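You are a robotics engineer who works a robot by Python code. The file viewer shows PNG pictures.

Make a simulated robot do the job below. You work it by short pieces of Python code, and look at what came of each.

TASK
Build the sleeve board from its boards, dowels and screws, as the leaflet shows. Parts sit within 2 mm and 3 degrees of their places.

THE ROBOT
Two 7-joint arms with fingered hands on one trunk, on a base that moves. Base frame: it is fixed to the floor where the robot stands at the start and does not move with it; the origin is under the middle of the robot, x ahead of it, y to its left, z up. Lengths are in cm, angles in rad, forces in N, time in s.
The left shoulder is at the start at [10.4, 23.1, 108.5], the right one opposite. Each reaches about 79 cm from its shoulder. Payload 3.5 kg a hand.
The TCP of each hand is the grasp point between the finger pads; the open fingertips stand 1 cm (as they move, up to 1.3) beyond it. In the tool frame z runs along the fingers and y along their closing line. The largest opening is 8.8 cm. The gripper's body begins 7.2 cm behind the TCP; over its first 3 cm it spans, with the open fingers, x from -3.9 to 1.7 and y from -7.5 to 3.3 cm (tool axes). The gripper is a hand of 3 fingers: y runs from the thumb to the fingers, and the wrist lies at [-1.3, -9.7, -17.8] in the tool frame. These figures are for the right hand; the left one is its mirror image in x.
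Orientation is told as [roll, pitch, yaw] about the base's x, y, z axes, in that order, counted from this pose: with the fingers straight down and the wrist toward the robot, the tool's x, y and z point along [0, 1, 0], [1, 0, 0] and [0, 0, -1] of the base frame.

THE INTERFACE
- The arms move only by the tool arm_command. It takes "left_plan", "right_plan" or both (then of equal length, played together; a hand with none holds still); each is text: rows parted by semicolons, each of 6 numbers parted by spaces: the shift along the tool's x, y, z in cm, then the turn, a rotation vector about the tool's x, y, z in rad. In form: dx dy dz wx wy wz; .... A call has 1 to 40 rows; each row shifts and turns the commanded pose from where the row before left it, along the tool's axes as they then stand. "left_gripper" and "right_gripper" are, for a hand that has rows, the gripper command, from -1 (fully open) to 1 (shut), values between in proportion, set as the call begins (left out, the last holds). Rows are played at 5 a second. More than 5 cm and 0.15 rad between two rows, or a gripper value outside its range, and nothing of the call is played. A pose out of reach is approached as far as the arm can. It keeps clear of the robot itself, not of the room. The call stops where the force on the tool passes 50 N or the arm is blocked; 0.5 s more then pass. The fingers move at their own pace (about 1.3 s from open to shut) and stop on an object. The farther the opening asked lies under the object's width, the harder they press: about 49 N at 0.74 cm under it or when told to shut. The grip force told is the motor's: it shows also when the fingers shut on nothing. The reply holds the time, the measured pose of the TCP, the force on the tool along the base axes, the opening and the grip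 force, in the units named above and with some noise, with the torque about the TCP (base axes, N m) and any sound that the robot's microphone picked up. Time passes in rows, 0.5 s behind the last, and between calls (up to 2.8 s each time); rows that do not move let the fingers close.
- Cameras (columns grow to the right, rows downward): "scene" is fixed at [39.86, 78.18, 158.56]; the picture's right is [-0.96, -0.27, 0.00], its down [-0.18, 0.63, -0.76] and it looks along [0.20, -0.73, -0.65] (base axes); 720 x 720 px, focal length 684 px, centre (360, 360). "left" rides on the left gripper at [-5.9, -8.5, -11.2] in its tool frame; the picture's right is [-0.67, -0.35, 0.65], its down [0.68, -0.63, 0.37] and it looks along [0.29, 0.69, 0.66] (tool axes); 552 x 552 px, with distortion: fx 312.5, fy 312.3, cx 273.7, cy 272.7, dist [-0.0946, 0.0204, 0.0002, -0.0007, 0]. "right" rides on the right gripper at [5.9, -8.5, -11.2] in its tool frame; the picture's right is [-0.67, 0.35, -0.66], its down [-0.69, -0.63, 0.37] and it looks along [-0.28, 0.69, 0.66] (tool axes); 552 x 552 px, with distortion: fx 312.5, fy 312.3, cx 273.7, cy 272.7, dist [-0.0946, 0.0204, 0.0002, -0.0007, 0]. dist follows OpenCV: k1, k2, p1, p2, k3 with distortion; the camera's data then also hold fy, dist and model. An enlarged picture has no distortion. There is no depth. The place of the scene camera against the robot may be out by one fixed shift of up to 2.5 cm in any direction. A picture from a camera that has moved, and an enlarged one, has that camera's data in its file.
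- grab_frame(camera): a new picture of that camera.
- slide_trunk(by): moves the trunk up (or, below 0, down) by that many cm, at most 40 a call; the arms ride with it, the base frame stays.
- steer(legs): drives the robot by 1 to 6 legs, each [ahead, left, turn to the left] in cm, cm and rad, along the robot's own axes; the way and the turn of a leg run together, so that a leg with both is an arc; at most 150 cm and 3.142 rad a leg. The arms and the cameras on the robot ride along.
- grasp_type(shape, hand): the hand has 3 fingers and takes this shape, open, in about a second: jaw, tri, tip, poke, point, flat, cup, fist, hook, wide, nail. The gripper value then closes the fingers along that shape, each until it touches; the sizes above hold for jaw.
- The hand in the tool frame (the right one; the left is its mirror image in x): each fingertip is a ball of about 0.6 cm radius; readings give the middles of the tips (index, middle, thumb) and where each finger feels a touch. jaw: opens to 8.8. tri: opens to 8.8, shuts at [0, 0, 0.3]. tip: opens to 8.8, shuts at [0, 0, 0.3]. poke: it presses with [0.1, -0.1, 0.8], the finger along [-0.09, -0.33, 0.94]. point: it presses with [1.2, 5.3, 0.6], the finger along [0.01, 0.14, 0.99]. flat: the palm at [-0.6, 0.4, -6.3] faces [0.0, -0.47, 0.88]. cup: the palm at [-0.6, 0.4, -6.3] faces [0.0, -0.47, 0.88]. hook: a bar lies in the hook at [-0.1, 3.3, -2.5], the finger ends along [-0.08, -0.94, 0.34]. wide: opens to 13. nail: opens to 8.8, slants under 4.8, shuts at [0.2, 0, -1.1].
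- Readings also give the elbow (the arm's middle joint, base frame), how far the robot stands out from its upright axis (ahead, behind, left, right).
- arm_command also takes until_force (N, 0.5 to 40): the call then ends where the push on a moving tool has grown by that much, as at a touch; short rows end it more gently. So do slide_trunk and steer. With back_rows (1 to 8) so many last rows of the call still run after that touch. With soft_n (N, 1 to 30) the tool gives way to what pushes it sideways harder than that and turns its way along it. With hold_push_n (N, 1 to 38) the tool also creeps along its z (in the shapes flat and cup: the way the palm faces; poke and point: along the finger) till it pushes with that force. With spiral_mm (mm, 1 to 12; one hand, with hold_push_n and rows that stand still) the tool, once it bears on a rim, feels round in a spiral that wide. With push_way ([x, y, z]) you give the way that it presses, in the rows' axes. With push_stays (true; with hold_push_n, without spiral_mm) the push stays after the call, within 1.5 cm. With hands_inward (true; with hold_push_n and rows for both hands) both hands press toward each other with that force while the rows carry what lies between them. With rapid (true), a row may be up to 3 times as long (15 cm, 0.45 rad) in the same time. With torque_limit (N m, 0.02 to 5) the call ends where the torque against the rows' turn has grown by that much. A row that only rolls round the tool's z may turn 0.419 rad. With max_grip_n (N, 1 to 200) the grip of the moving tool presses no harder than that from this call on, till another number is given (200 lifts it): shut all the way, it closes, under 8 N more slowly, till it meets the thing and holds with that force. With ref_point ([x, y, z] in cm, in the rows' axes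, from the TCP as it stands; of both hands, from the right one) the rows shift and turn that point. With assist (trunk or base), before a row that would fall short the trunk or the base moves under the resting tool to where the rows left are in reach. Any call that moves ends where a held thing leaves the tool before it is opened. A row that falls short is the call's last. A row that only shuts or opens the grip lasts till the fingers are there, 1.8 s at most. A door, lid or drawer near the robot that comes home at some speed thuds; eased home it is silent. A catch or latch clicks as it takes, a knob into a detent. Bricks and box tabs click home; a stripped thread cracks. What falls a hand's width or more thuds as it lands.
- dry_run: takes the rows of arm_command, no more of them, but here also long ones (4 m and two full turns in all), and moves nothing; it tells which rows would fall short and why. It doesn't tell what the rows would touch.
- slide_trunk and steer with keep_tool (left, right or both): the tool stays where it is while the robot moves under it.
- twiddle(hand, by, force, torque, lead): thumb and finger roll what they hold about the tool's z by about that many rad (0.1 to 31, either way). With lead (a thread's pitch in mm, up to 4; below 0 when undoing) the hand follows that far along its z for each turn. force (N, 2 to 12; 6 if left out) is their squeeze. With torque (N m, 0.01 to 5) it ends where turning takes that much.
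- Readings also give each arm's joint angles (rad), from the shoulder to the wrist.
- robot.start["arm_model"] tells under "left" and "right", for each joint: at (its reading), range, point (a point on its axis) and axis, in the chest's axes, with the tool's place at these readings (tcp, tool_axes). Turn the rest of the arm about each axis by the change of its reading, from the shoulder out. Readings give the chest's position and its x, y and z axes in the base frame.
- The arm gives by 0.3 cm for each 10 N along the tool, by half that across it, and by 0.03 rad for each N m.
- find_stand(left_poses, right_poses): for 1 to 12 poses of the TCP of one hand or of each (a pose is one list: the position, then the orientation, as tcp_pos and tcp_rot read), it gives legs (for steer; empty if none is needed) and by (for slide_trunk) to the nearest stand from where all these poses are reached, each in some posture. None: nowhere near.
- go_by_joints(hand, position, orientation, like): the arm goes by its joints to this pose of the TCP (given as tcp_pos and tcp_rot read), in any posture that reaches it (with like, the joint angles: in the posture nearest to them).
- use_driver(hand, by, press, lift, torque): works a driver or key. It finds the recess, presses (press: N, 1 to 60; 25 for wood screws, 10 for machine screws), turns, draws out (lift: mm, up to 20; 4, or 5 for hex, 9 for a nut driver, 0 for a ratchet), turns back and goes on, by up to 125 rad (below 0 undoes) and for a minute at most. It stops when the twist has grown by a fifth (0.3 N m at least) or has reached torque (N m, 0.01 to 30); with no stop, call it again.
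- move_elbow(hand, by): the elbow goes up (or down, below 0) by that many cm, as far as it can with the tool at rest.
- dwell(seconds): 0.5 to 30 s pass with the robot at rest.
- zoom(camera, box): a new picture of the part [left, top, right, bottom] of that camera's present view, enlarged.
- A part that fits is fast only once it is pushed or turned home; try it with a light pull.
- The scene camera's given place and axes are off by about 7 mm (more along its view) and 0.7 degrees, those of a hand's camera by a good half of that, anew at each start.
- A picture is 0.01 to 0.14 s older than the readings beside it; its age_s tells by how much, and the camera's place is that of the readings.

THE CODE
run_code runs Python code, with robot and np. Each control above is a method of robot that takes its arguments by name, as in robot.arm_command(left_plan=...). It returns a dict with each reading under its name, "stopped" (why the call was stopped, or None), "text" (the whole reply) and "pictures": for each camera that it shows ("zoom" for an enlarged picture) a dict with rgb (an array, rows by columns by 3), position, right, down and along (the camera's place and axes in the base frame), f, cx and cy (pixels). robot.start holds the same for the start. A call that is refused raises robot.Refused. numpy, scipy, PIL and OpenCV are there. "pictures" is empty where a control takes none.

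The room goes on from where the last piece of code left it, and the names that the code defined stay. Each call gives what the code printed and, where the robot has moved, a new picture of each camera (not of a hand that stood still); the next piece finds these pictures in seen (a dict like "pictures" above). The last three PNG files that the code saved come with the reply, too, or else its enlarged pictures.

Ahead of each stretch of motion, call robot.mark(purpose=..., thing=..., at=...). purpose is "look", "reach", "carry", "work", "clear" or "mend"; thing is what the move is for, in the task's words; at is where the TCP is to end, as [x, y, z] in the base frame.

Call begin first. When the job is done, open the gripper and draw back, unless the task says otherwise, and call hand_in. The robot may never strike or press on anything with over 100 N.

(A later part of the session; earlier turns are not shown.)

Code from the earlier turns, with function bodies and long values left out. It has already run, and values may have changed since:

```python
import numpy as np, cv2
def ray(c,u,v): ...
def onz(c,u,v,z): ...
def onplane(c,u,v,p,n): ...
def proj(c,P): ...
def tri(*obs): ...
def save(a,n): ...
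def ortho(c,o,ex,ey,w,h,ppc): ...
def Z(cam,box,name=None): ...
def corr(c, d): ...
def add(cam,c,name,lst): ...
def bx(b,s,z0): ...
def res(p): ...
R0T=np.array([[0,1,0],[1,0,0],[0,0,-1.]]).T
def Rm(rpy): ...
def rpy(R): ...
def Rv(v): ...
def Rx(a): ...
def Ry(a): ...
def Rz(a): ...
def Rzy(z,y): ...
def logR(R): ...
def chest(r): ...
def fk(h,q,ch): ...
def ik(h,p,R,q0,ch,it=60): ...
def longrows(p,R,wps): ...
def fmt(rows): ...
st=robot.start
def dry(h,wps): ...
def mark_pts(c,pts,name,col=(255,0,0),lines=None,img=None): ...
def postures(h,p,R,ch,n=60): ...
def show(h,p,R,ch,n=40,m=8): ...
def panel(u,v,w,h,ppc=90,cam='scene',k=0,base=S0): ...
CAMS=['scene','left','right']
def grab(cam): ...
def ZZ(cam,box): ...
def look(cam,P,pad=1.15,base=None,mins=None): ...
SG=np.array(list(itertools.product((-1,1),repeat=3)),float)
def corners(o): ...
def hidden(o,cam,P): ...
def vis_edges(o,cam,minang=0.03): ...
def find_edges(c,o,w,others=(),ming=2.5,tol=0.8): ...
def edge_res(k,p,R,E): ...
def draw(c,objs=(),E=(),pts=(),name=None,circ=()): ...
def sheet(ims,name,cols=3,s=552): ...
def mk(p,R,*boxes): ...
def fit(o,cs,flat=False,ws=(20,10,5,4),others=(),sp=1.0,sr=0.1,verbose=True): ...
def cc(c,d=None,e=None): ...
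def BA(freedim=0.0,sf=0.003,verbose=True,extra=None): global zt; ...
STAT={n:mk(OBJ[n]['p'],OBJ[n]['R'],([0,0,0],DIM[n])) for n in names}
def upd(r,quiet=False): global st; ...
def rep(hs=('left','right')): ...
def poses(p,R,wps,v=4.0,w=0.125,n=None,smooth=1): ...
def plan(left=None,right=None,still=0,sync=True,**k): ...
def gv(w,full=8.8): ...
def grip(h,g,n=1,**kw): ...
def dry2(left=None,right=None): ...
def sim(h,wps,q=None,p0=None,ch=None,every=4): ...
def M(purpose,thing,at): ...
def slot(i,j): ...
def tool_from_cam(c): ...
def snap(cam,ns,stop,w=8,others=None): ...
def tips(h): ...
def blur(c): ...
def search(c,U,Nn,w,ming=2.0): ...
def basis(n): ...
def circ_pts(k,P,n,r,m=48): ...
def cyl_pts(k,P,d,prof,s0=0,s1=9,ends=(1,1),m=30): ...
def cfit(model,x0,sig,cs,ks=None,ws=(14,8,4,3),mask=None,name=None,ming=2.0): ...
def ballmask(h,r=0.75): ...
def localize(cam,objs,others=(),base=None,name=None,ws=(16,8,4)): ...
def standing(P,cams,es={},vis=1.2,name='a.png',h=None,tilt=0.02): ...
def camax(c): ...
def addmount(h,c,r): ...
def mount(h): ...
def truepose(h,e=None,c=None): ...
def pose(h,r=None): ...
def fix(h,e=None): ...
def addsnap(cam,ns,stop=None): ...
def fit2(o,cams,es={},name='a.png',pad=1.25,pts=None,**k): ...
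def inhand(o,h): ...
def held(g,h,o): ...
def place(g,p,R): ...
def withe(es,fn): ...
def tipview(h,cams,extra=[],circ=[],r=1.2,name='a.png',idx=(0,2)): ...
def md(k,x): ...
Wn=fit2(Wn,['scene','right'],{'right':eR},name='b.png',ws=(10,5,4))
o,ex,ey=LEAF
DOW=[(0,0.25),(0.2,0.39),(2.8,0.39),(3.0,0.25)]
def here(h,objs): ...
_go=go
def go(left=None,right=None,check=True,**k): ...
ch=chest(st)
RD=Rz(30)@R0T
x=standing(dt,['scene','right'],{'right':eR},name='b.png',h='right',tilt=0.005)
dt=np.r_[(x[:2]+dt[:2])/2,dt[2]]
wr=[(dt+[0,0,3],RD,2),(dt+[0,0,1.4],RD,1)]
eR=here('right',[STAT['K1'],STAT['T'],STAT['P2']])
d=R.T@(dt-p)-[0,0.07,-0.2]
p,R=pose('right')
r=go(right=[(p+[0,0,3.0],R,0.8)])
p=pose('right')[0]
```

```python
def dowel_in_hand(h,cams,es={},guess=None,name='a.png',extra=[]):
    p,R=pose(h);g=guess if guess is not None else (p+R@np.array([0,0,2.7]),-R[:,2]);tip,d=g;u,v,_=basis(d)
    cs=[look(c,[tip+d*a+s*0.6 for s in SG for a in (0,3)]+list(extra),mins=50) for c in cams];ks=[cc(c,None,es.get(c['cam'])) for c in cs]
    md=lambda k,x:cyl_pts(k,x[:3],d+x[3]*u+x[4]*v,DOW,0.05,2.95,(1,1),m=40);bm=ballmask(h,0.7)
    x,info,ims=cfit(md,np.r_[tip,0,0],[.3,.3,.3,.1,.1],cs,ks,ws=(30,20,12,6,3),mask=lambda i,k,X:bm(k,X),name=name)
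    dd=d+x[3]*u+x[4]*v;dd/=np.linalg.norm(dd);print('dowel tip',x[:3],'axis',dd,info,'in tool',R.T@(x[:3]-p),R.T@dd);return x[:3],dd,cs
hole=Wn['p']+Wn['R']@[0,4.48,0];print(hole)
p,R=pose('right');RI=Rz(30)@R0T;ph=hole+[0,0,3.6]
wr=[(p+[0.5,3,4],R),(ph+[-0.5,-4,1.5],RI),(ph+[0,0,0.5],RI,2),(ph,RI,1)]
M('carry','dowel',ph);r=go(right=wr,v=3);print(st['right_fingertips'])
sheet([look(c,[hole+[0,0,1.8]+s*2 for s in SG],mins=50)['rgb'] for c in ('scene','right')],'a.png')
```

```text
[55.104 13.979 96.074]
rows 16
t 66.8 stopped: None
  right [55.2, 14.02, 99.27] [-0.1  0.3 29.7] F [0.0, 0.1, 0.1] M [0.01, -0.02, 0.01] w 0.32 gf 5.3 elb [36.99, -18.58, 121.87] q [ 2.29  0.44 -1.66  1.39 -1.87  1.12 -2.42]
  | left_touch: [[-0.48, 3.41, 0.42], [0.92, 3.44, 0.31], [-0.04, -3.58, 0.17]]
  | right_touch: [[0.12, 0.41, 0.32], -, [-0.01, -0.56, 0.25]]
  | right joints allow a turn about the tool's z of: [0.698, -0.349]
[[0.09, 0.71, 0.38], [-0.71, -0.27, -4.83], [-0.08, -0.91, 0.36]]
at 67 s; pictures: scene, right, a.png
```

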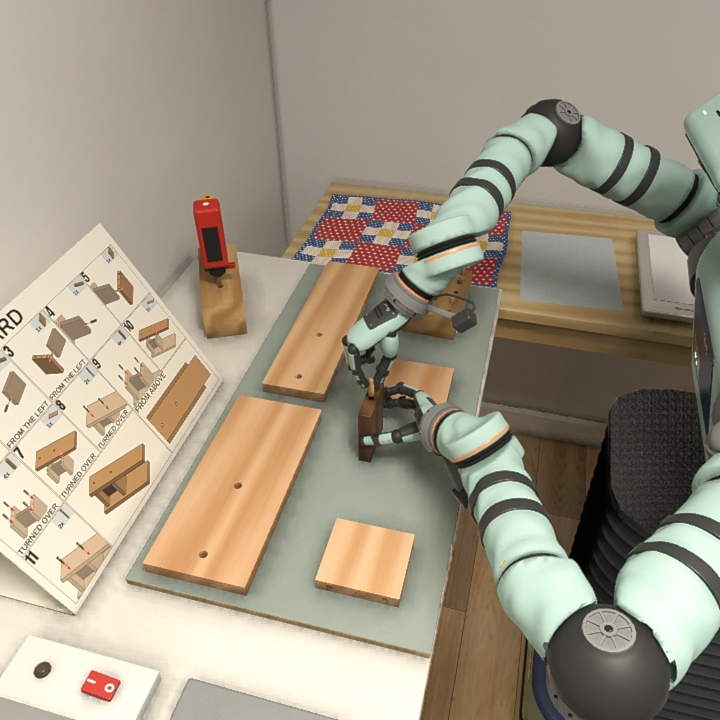

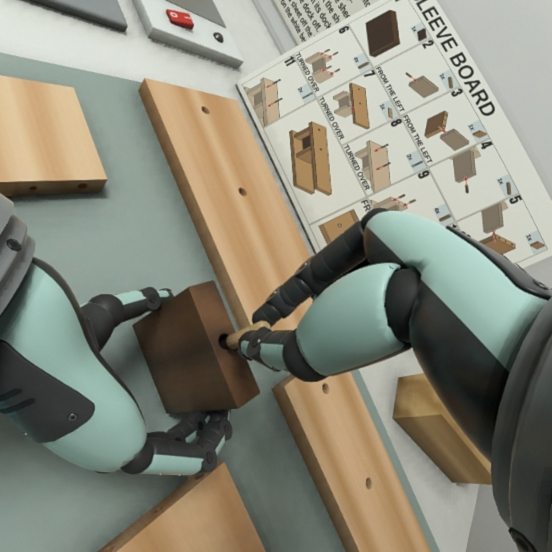

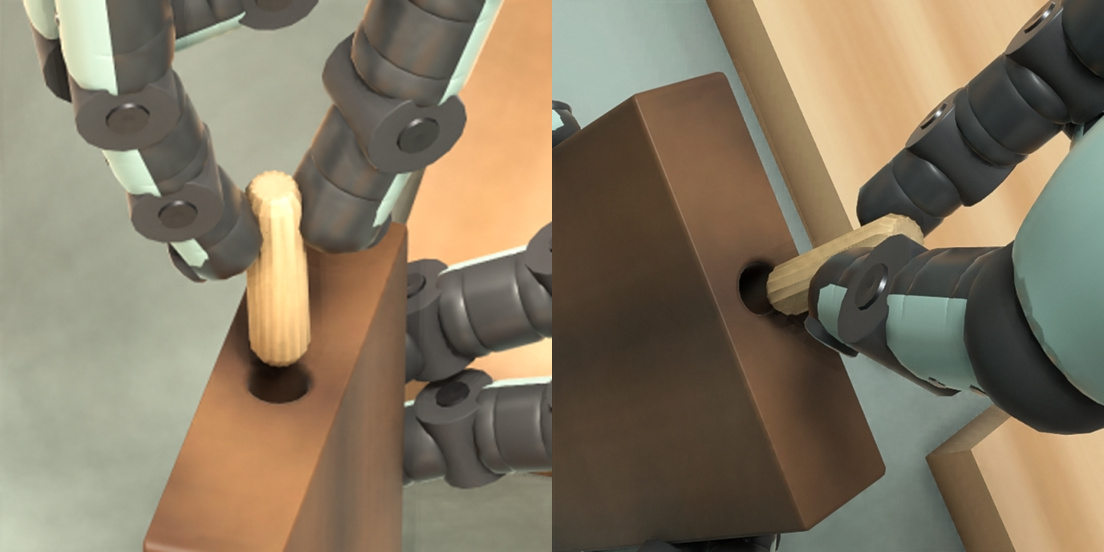

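```python
addsnap('right',['P1','B','T'])
eR=here('right',[STAT['P1'],STAT['B'],STAT['T'],STAT['P2']])
Wn=fit2(Wn,['scene','right'],{'right':eR},name='b.png',ws=(10,5,4));hole=Wn['p']+Wn['R']@[0,4.48,0];print(hole,Wn['R'][:,1])
tip,dd,cs=dowel_in_hand('right',['scene','right'],{'right':eR},extra=[hole+s*.6 for s in SG])
def holefit(P,n,cs,es,r=0.42,name='c.png',sig=(.15,.15,.03,.03)):
    ks=[cc(c,None,es.get(c['cam'])) for c in cs]
    x,info,ims=cfit(lambda k,x:circ_pts(k,x[:3],n,x[3]),np.r_[P,r],sig,cs,ks,ws=(8,5,3),name=name);print('hole',x,info);return x[:3]
hf=holefit(hole,[0,0,1],cs,{'right':eR})
print('tip-hole',tip-hf)
z=look('right',[o+ex*u+ey*v for u in (-1,18) for v in (0,14)]);save(ortho(cc(z,None,eR),o-ex*2,ex,ey,20,13,40),'b.png')
```

```text
loc right [ 0.017  0.07  -0.02 ] [ 1.1  0.3 -1.5] edges [5, 4, 4, 3] med 0.1
est right [55.154 14.006 99.312] [-0.07  0.24 29.65] read [55.2, 14.02, 99.27]
fit p [55.129 14.109 91.641] d [0.098 0.115 0.047] drot deg [ 0.39 -0.72 -0.25] edges [8, 7] med px [0.43, 0.38] sd [0.01  0.012 0.022] [0.18 0.12 0.16]
[55.146 14.062 96.121] [ 0.004 -0.011  1.   ]
dowel tip [55.132 13.89  96.465] axis [0.05  0.028 0.998] [(24, 108), (33, 108)] in tool [-0.086 -0.065  2.847] [-0.002  0.053 -0.999]
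hole [55.145 14.052 96.072  0.407] [(25, 48), (26, 48)]
tip-hole [-0.013 -0.162  0.393]
at 67 s; pictures: a.png, c.png, b.png
```

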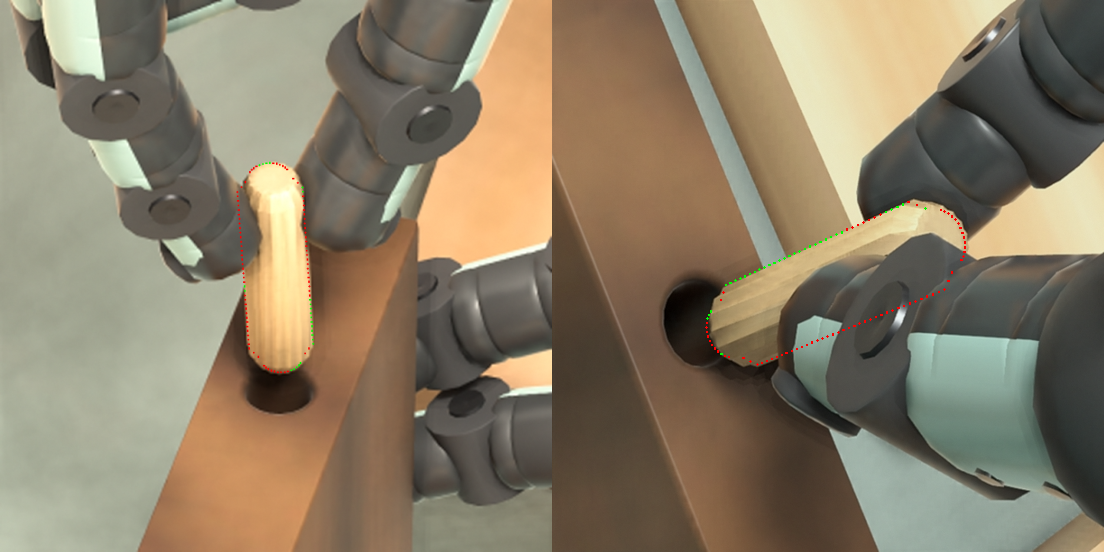

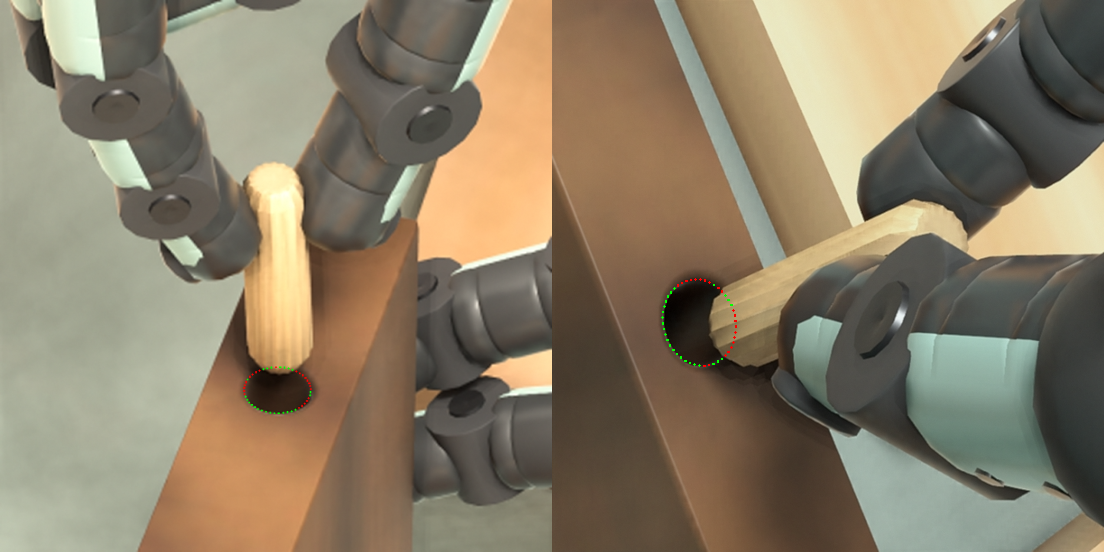

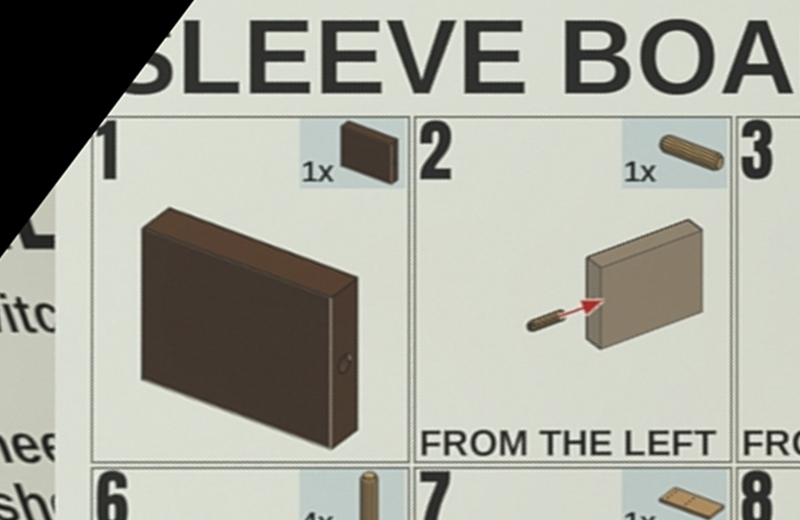

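```python
z=ZZ('right',[230,0,350,120]);save(np.rot90(z['rgb'],1).copy(),'b.png')
p,R=pose('right');d=hf-tip
M('work','dowel into the dark web board',p+d-[0,0,1.8])
r=go(right=[(p+d*[1,1,0.3],R,0.15),(p+d+[0,0,-0.3],R,0.2),(p+d+[-0.07,-0.04,-0.8],R,0.25),(p+d+[-0.07,-0.04,-2.0],R,0.3)],until_force=6,still=0)
print(st['right_fingertips'],st['left_contact_force'])
sheet([look(c,[hole+[0,0,1.0]+s*1.5 for s in SG],mins=50)['rgb'] for c in ('scene','right')],'a.png')
```

```text
rows 13
t 70.2 stopped: stopped in row 13 (right hand): the force on the tool changed by as much as was asked; the commanded pose now lies on the row's line, as far along as the tool got
  right [55.12, 14.08, 97.25] [-0.1  0.2 29.9] F [-0.4, -2.2, 3.5] M [0.01, -0.04, 0.0] w 0.33 gf 4.9 elb [37.81, -18.42, 120.75] q [ 2.26  0.43 -1.68  1.4  -1.91  1.09 -2.38]
  | left_touch: [[-0.56, 3.4, 0.39], [0.94, 3.35, 0.17], [0.02, -3.63, 0.18]]
  | right_touch: [[0.38, 0.7, 0.99], -, [0.21, -0.48, 0.26]]
  | right joints allow a turn about the tool's z of: [0.698, -0.349]
  | stopped in row 13 (right hand): the force on the tool changed by as much as was asked; the commanded pose now lies on the row's line, as far along as the tool got
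[[0.15, 0.5, 0.29], [-0.72, -0.3, -4.69], [0.1, -0.78, 0.11]] [1.1, 1.8, -0.7]
at 72 s; pictures: scene, right, b.png, a.png
```

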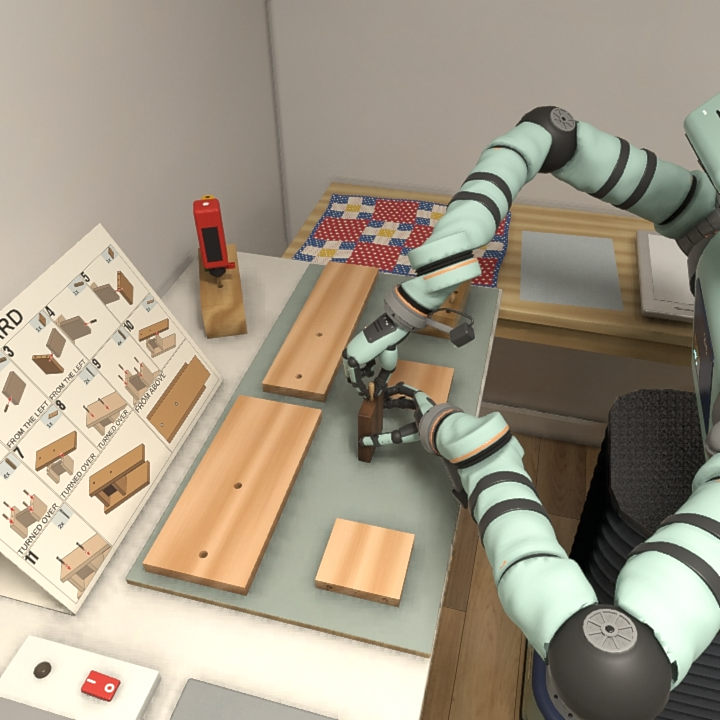

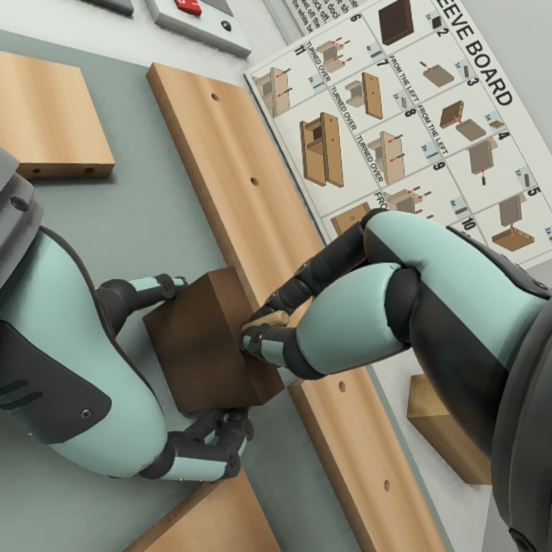

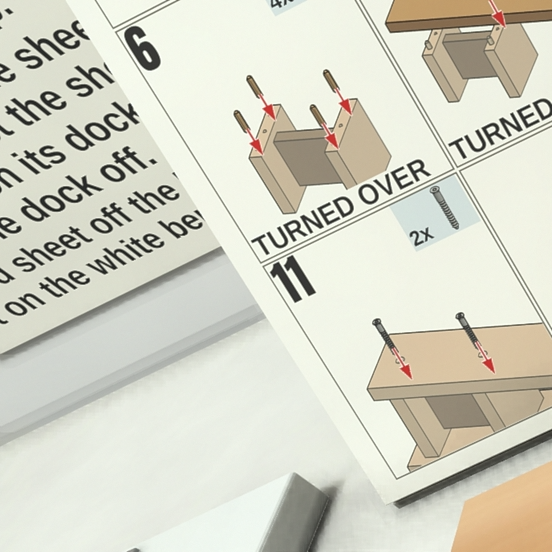

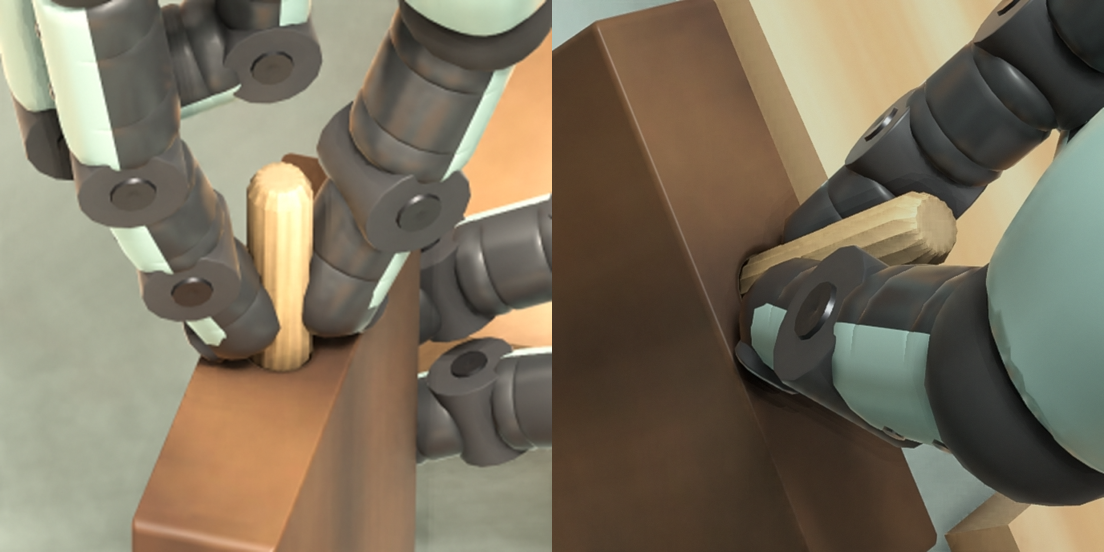

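```python
eR=here('right',[STAT['P1'],STAT['B'],STAT['T']])
x=standing(hf+[0,0,2.6],['scene','right'],{'right':eR},vis=2.2,name='b.png',h='right',tilt=0.05);print('above web',x[2]-96.1)
p,R=pose('right');top=x[:3]
M('work','dowel into the dark web board',top+[0,0,1.6])
r=go(right=[(p+[0,0,0.1],R,0.05),([top[0],top[1],top[2]+1.5],R,1.0)],rg=gv(1.6,7.9))
eR=here('right',[STAT['P1'],STAT['B'],STAT['T']])
x=standing(top,['scene','right'],{'right':eR},vis=2.2,name='a.png',h='right',tilt=0.05);print('above web',x[2]-96.1)
```

```text
loc right [ 0.054 -0.039 -0.104] [-0.3 -1.5 -1.1] edges [5, 5, 3] med 0.13
est right [55.19  14.04  97.226] [-0.04  0.3  29.69] read [55.12, 14.08, 97.25]
dowel top [55.119 14.139 98.883  0.011  0.002] [(22, 74), (26, 74)]
above web 2.7826935213077917
rows 8
t 74.6 stopped: None
  right [55.03, 14.36, 100.33] [-0.1  0.3 29.7] F [-0.6, -0.7, 0.2] M [0.02, -0.02, -0.01] w 1.94 gf 0.0 elb [37.05, -18.41, 122.45] q [ 2.31  0.44 -1.65  1.38 -1.85  1.13 -2.44]
  | left_touch: [[-0.52, 3.36, 0.4], [0.86, 3.43, 0.2], [-0.06, -3.62, 0.16]]
  | right joints allow a turn about the tool's z of: [0.698, -0.349]
loc right [ 0.081  0.088 -0.055] [-0.8  0.4  0. ] edges [5, 4, 4] med 0.1
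est right [ 54.94   14.205 100.347] [-0.04  0.3  29.67] read [55.03, 14.36, 100.33]
dowel top [55.088 14.127 98.928  0.009  0.004] [(60, 74), (36, 74)]
above web 2.828250596973845
at 75 s; pictures: scene, right, b.png, a.png
```

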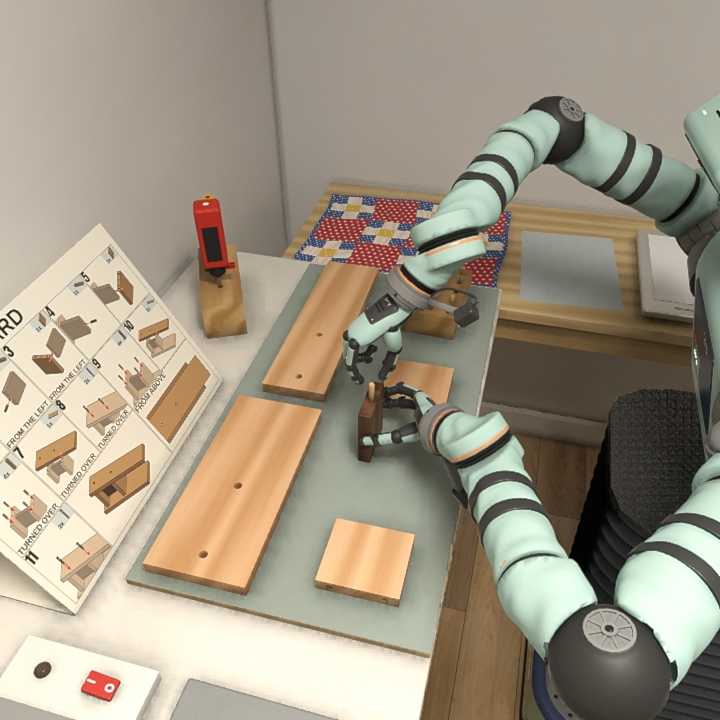

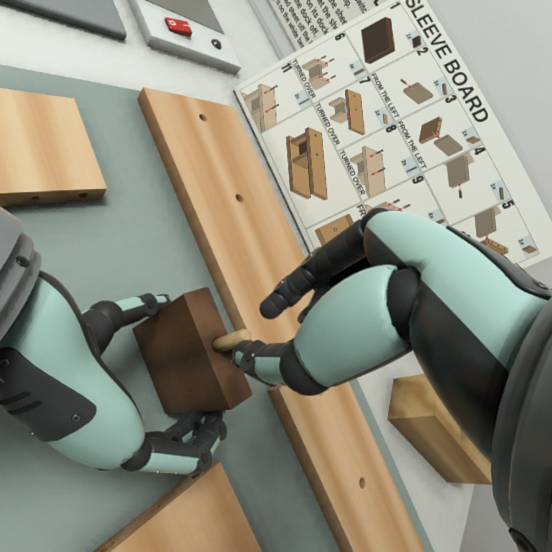

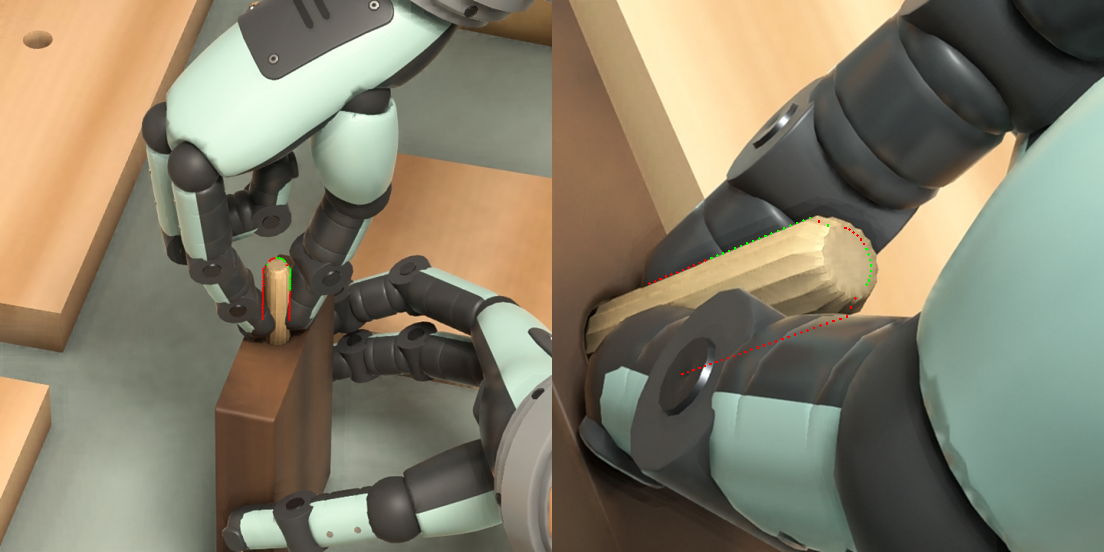

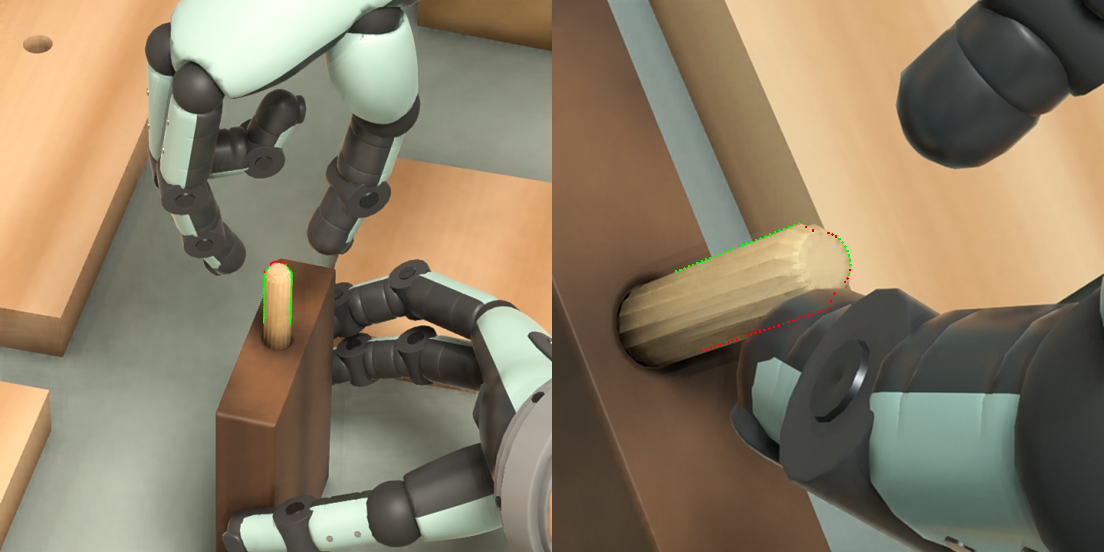

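```python
top=np.array([55.11,14.12,98.9]);p,R=pose('right')
r=go(right=[(top+[0,0,1.35],R)],rg=1,max_grip_n=20,still=1);print(st['right_fingertips'])
eR=here('right',[STAT['P1'],STAT['B'],STAT['T']]);p,R=pose('right');print('in tool',R.T@(top-p))
withe({'right':eR},lambda:tipview('right',['scene','right'],[top]))
```

```text
rows 4
t 76.5 stopped: None
  right [55.28, 14.26, 100.13] [-0.1  0.3 29.7] F [0.0, -0.2, 0.0] M [0.0, 0.0, 0.0] w 0.0 gf 20.1 elb [36.83, -18.26, 122.49] q [ 2.31  0.44 -1.65  1.37 -1.85  1.13 -2.45]
  | left_touch: [[-0.5, 3.39, 0.38], [0.77, 3.4, 0.22], [-0.07, -3.6, 0.23]]
  | right joints allow a turn about the tool's z of: [0.698, -0.349]
[[0.36, -0.93, -0.21], [-0.65, -0.18, -4.43], [-0.44, 0.57, -0.1]]
loc right [ 0.083 -0.031 -0.066] [ 1.6  0.7 -0.7] edges [5, 4, 5] med 0.13
est right [ 55.198  14.1   100.224] [-0.04  0.27 29.73] read [55.28, 14.26, 100.13]
in tool [ 0.062 -0.061  1.325]
at 81 s; pictures: scene, right, a.png
```

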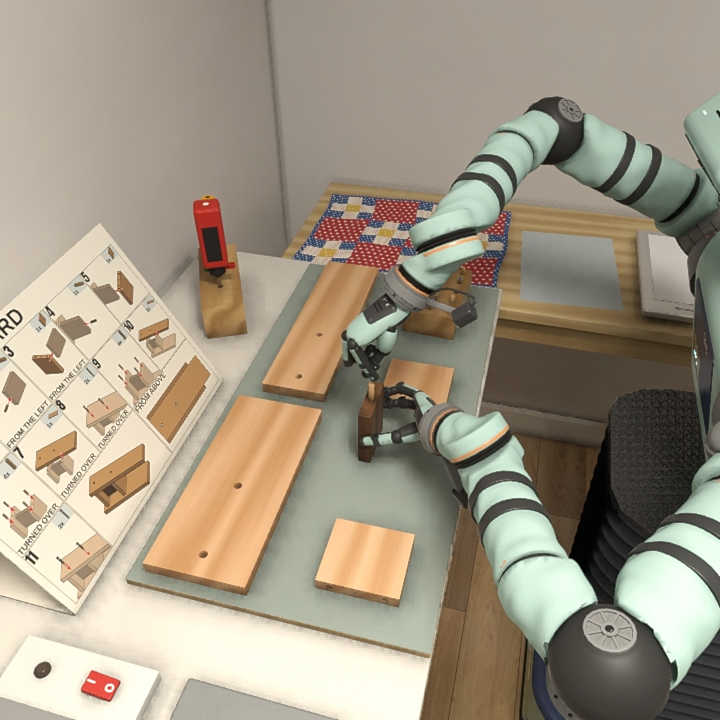

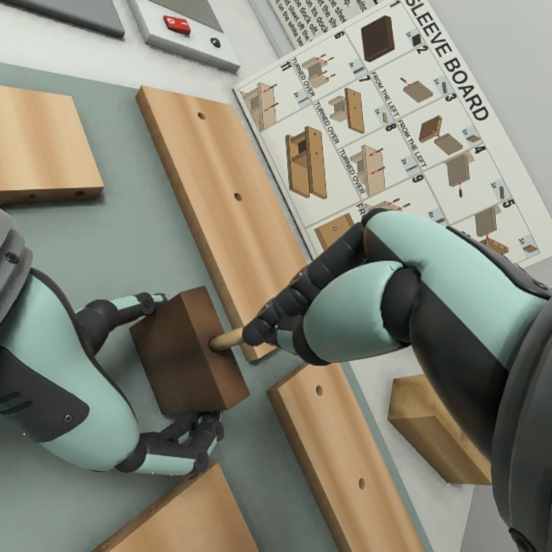

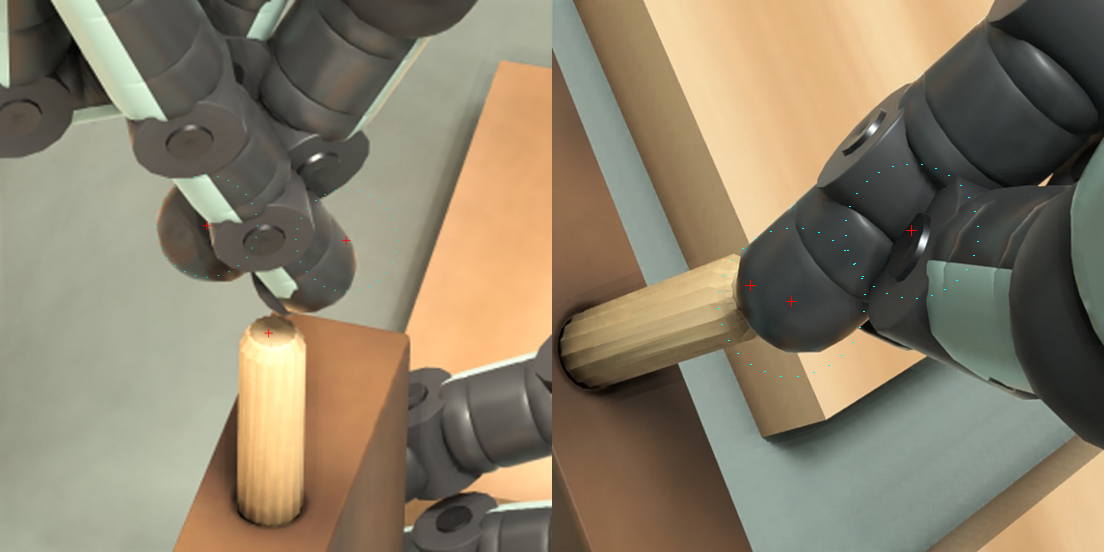

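```python
def poke_R(h,yaw):
    n=np.array([-0.09 if h=='right' else 0.09,-0.33,0.94]);n/=np.linalg.norm(n);ax=np.cross(n,[0,0,1.]);Q=Rv(ax/np.linalg.norm(ax)*np.arccos(n[2]))
    return Rz(yaw)@R0T@Q
PK={'right':np.array([0.1,-0.1,0.8]),'left':np.array([-0.1,-0.1,0.8])}
RP=poke_R('right',25);print(RP@np.array([-0.09,-0.33,0.94]))
pp=top+[0,0,1.0]-RP@PK['right']
print(dry2(right=[(pp,RP),(pp-[0,0,2.8],RP)]))
M('reach','dowel in the dark web board',pp)
r=go(right=[(pp,RP)],rg=gv(0.6,7.9),quiet=True)
r=upd(robot.grasp_type(shape='poke',hand='right'));print(st['right_fingertips'])
eR=here('right',[STAT['P1'],STAT['B'],STAT['T']]);p,R=pose('right');print('tip-top',p+R@PK['right']-top)
withe({'right':eR},lambda:tipview('right',['scene','right'],[top,p+R@PK['right']],idx=(0,),r=2))
```

```text
[ 0.  0. -1.]
every row is in reach
right fingertips at the last pose, as now bent (base frame): [[54.5, 14.0, 97.7], [54.1, 12.4, 101.5], [55.6, 13.6, 97.9]]
t 87.0 stopped: None
  left [54.59, 14.23, 92.23] [ 64.1   0.3 -90.9] F [0.7, 0.6, -0.8] M [-0.06, 0.0, 0.02] w 6.12 gf 19.9 elb [26.38, 49.41, 106.9] q [ 1.26  1.4  -1.16  2.31  0.45 -0.6   0.14]
  right [55.18, 13.96, 100.57] [  5.4 -19.4  24.1] F [0.4, 0.0, -0.6] M [0.02, 0.01, 0.0] w 0.0 gf 0.1 elb [36.93, -21.85, 123.06] q [ 2.3   0.56 -1.7   1.71 -2.44  1.03 -1.74]
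  | left_touch: [[-0.46, 3.41, 0.43], [0.8, 3.34, 0.22], [0.04, -3.61, 0.23]]
[[0.06, 0.7, 0.42], [-0.8, -0.32, -3.52], [1.0, 0.26, -3.13]]
loc right [0.053 0.1   0.016] [-1.8 -0.2 -0.3] edges [4, 6, 5] med 0.12
est right [ 55.058  13.919 100.646] [  5.42 -19.38  24.17] read [55.18, 13.96, 100.57]
tip-top [0.028 0.027 0.971]
at 88 s; pictures: scene, right, a.png
```

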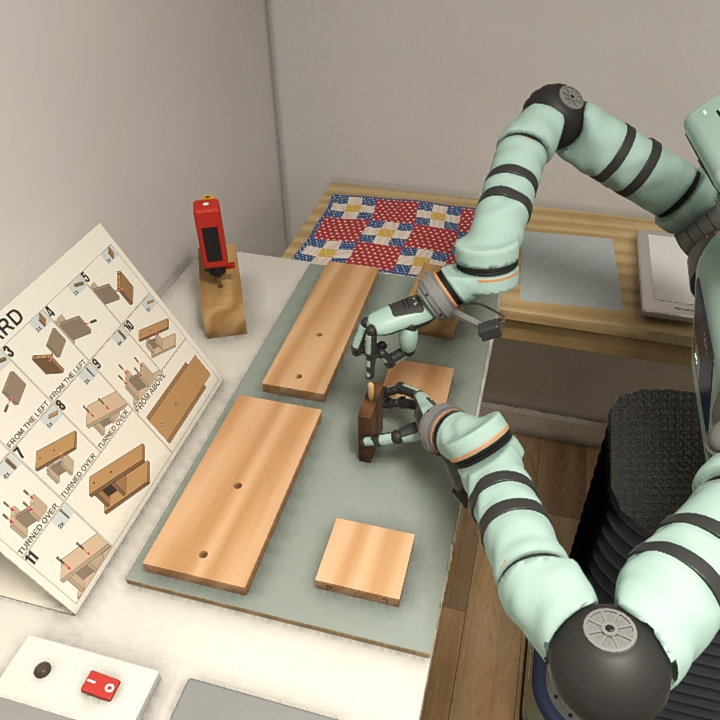

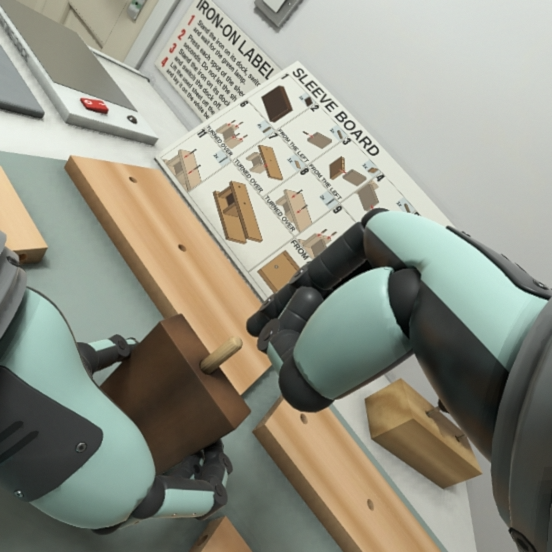

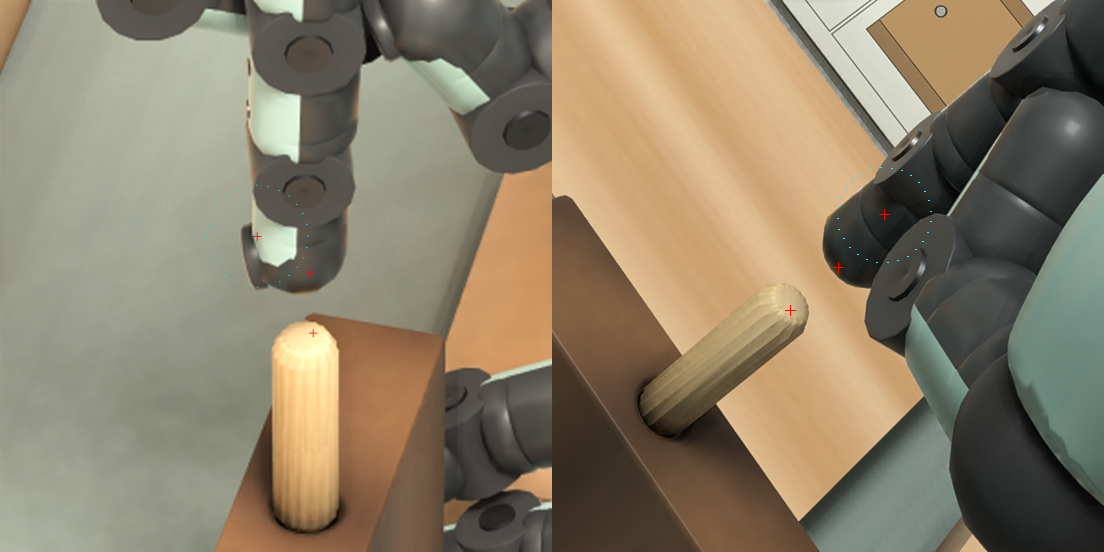

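```python
p,R=pose('right');M('work','dowel into the dark web board',p+[0,0,-2.7])
r=go(right=[(p+[-0.07,0.08,-0.6],R,0.4),(p+[-0.07,0.08,-3.3],R,0.25)],until_force=20,max_grip_n=200)
print(st['right_fingertips'],st['left_contact_force'],p)
sheet([look(c,[hole+[0,0,1.2]+s*1.6 for s in SG],mins=50)['rgb'] for c in ('scene','right')],'a.png')
```

```text
rows 15
t 91.8 stopped: None
  right [54.89, 13.94, 98.21] [  5.6 -19.9  24.1] F [-0.2, 0.8, 18.1] M [0.07, 0.01, -0.02] w 0.0 gf 0.1 elb [37.99, -21.56, 121.6] q [ 2.26  0.54 -1.72  1.73 -2.54  1.03 -1.68]
  | left_touch: [[-0.47, 3.36, 0.4], [0.8, 3.46, 0.32], [-0.11, -3.6, 0.14]]
  | right_touch: [[0.24, -0.09, 0.29], -, -]
  | right joints allow a turn about the tool's z of: [1.047, -0.698]
[[0.2, -0.08, 0.19], [-0.83, -0.25, -3.94], [0.49, -0.19, -3.43]] [0.3, 0.5, -1.7] [ 55.058  13.919 100.646]
at 92 s; pictures: scene, right, a.png
```

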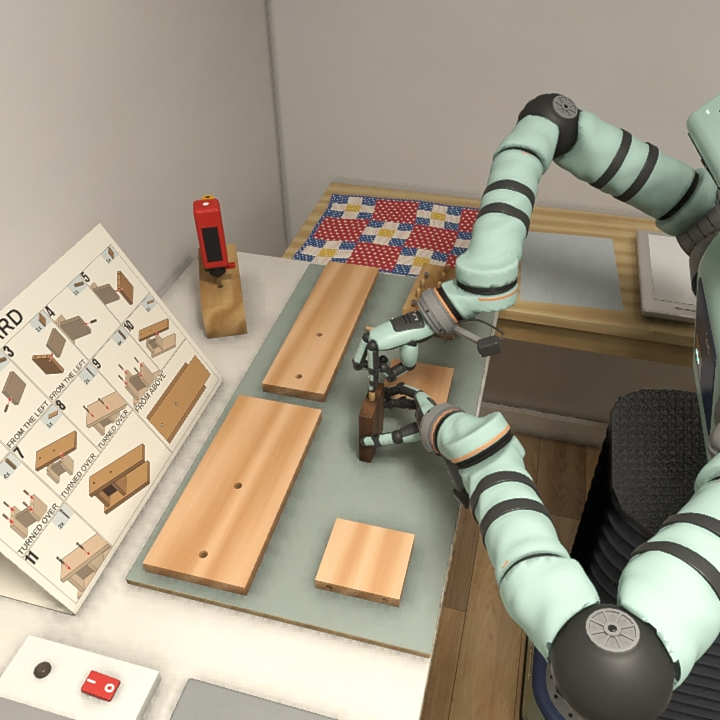

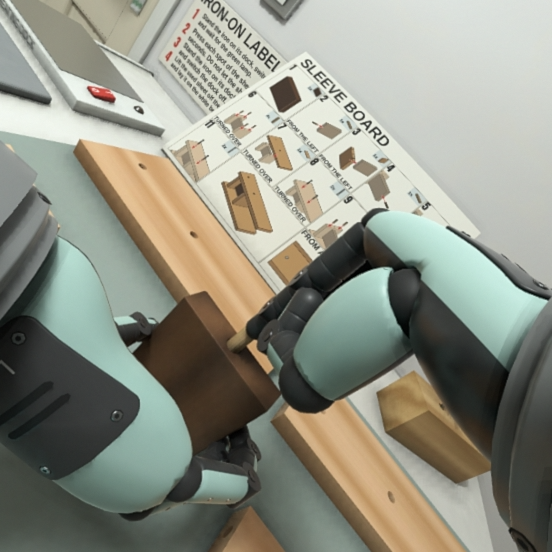

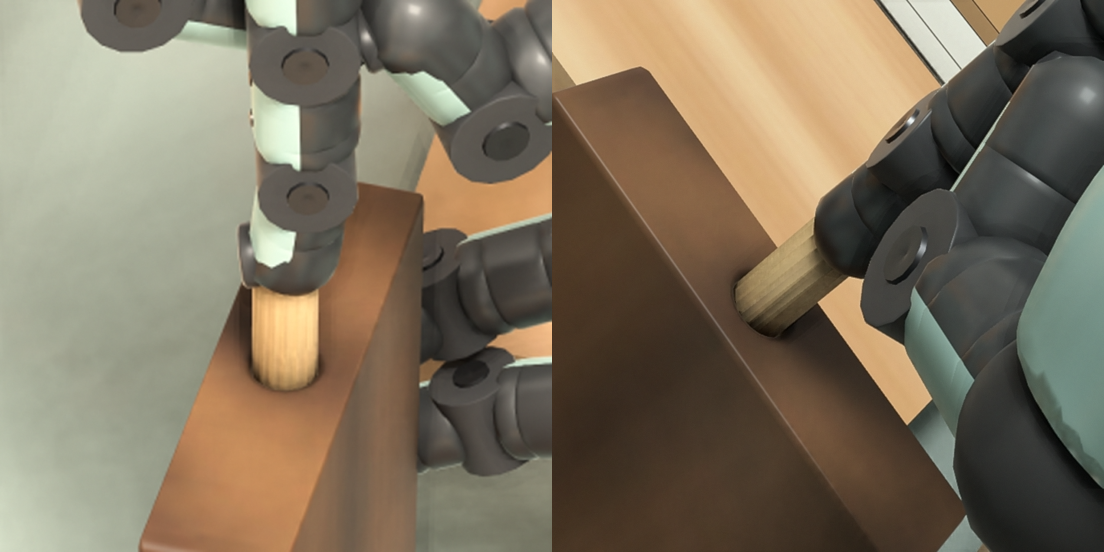

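```python
for i in range(3):
    p,R=pose('right')
    r=upd(robot.arm_command(right_plan=fmt([np.r_[R.T@np.array([0,0,-0.2]),0,0,0]]*2)),True)
    print(st['right_tcp_pos'],st['right_contact_force'],st.get('right_touch'),st['right_fingertips'][0],r['stopped'],[l for l in r['text'].split('\n') if 'heard' in l])
    if st['right_contact_force'][2]>27 or abs(st['right_fingertips'][0][1]+0.1)>0.4: break
sheet([look(c,[hole+[0,0,1.2]+s*1.6 for s in SG],mins=50)['rgb'] for c in ('scene','right')],'a.png')
```

```text
[55.0, 13.94, 98.14] [-0.3, 0.7, 19.9] [[0.21, -0.07, 0.11], None, None] [0.2, -0.08, 0.19] None []
[54.8, 14.05, 97.73] [-0.6, -1.4, 31.0] [[0.17, -0.02, 0.16], None, None] [0.22, -0.01, 0.16] None []
at 93 s; pictures: scene, right, a.png
```

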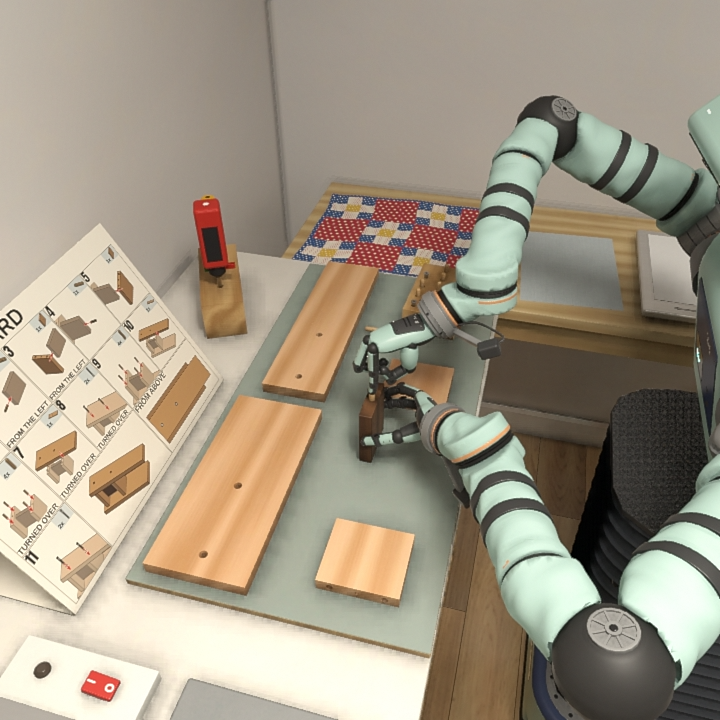

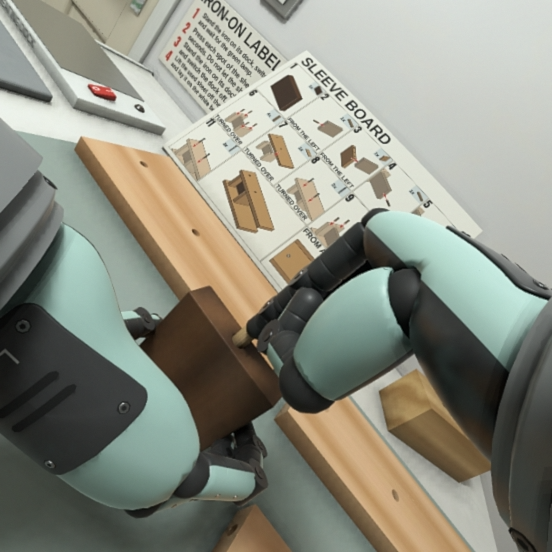

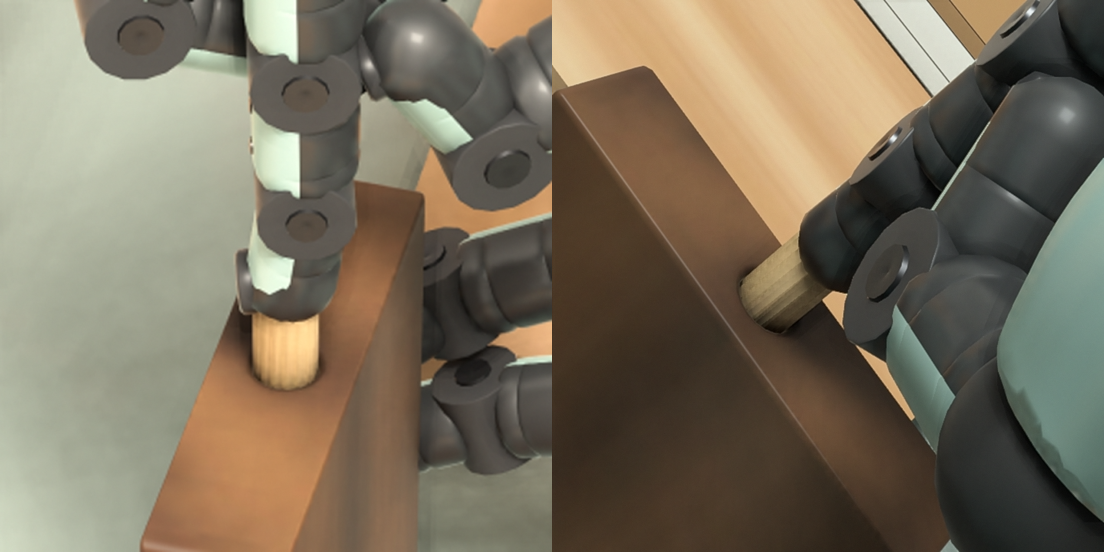

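```python
p,R=pose('right');M('clear','dowel in the dark web board',p+[0,0,3.5])
r=go(right=[(p+[0,0,3.6],R,1.5)])
eR=here('right',[STAT['P1'],STAT['B'],STAT['T']])
Wn=fit2(Wn,['scene','right'],{'right':eR},name='b.png',ws=(10,5,4));hole=Wn['p']+Wn['R']@[0,4.48,0];print(hole,Wn['R'][:,1])
sheet([withe({'right':eR},lambda:draw(look(c,[hole+[0,0,1.2]+s*1.3 for s in SG],mins=50),circ=[(hole+[0,0,h],[0,0,1],.25) for h in (1,1.5,2)])) for c in ('scene','right')],'a.png')
```

```text
rows 5
t 95.0 stopped: None
  right [55.12, 13.93, 100.33] [  5.3 -19.4  24.1] F [1.1, 0.0, -0.6] M [-0.05, 0.02, 0.03] w 0.0 gf 0.1 elb [37.07, -21.63, 122.81] q [ 2.3   0.55 -1.71  1.72 -2.46  1.03 -1.73]
  | left_touch: [[-0.52, 3.38, 0.34], [0.79, 3.46, 0.28], [0.1, -3.46, 0.22]]
  | right joints allow a turn about the tool's z of: [1.047, -0.698]
loc right [ 0.016  0.059 -0.082] [-1.9 -0.2  1. ] edges [4, 6, 5] med 0.15
est right [ 54.998  13.929 100.177] [  5.43 -19.35  24.18] read [55.12, 13.93, 100.33]
fit p [55.179 14.15  91.691] d [0.049 0.04  0.049] drot deg [ 0.77  0.19 -0.35] edges [9, 6] med px [0.67, 0.48] sd [0.011 0.016 0.029] [0.26 0.15 0.22]
[55.21  14.042 96.169] [ 0.007 -0.024  1.   ]
at 95 s; pictures: scene, right, b.png, a.png
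```

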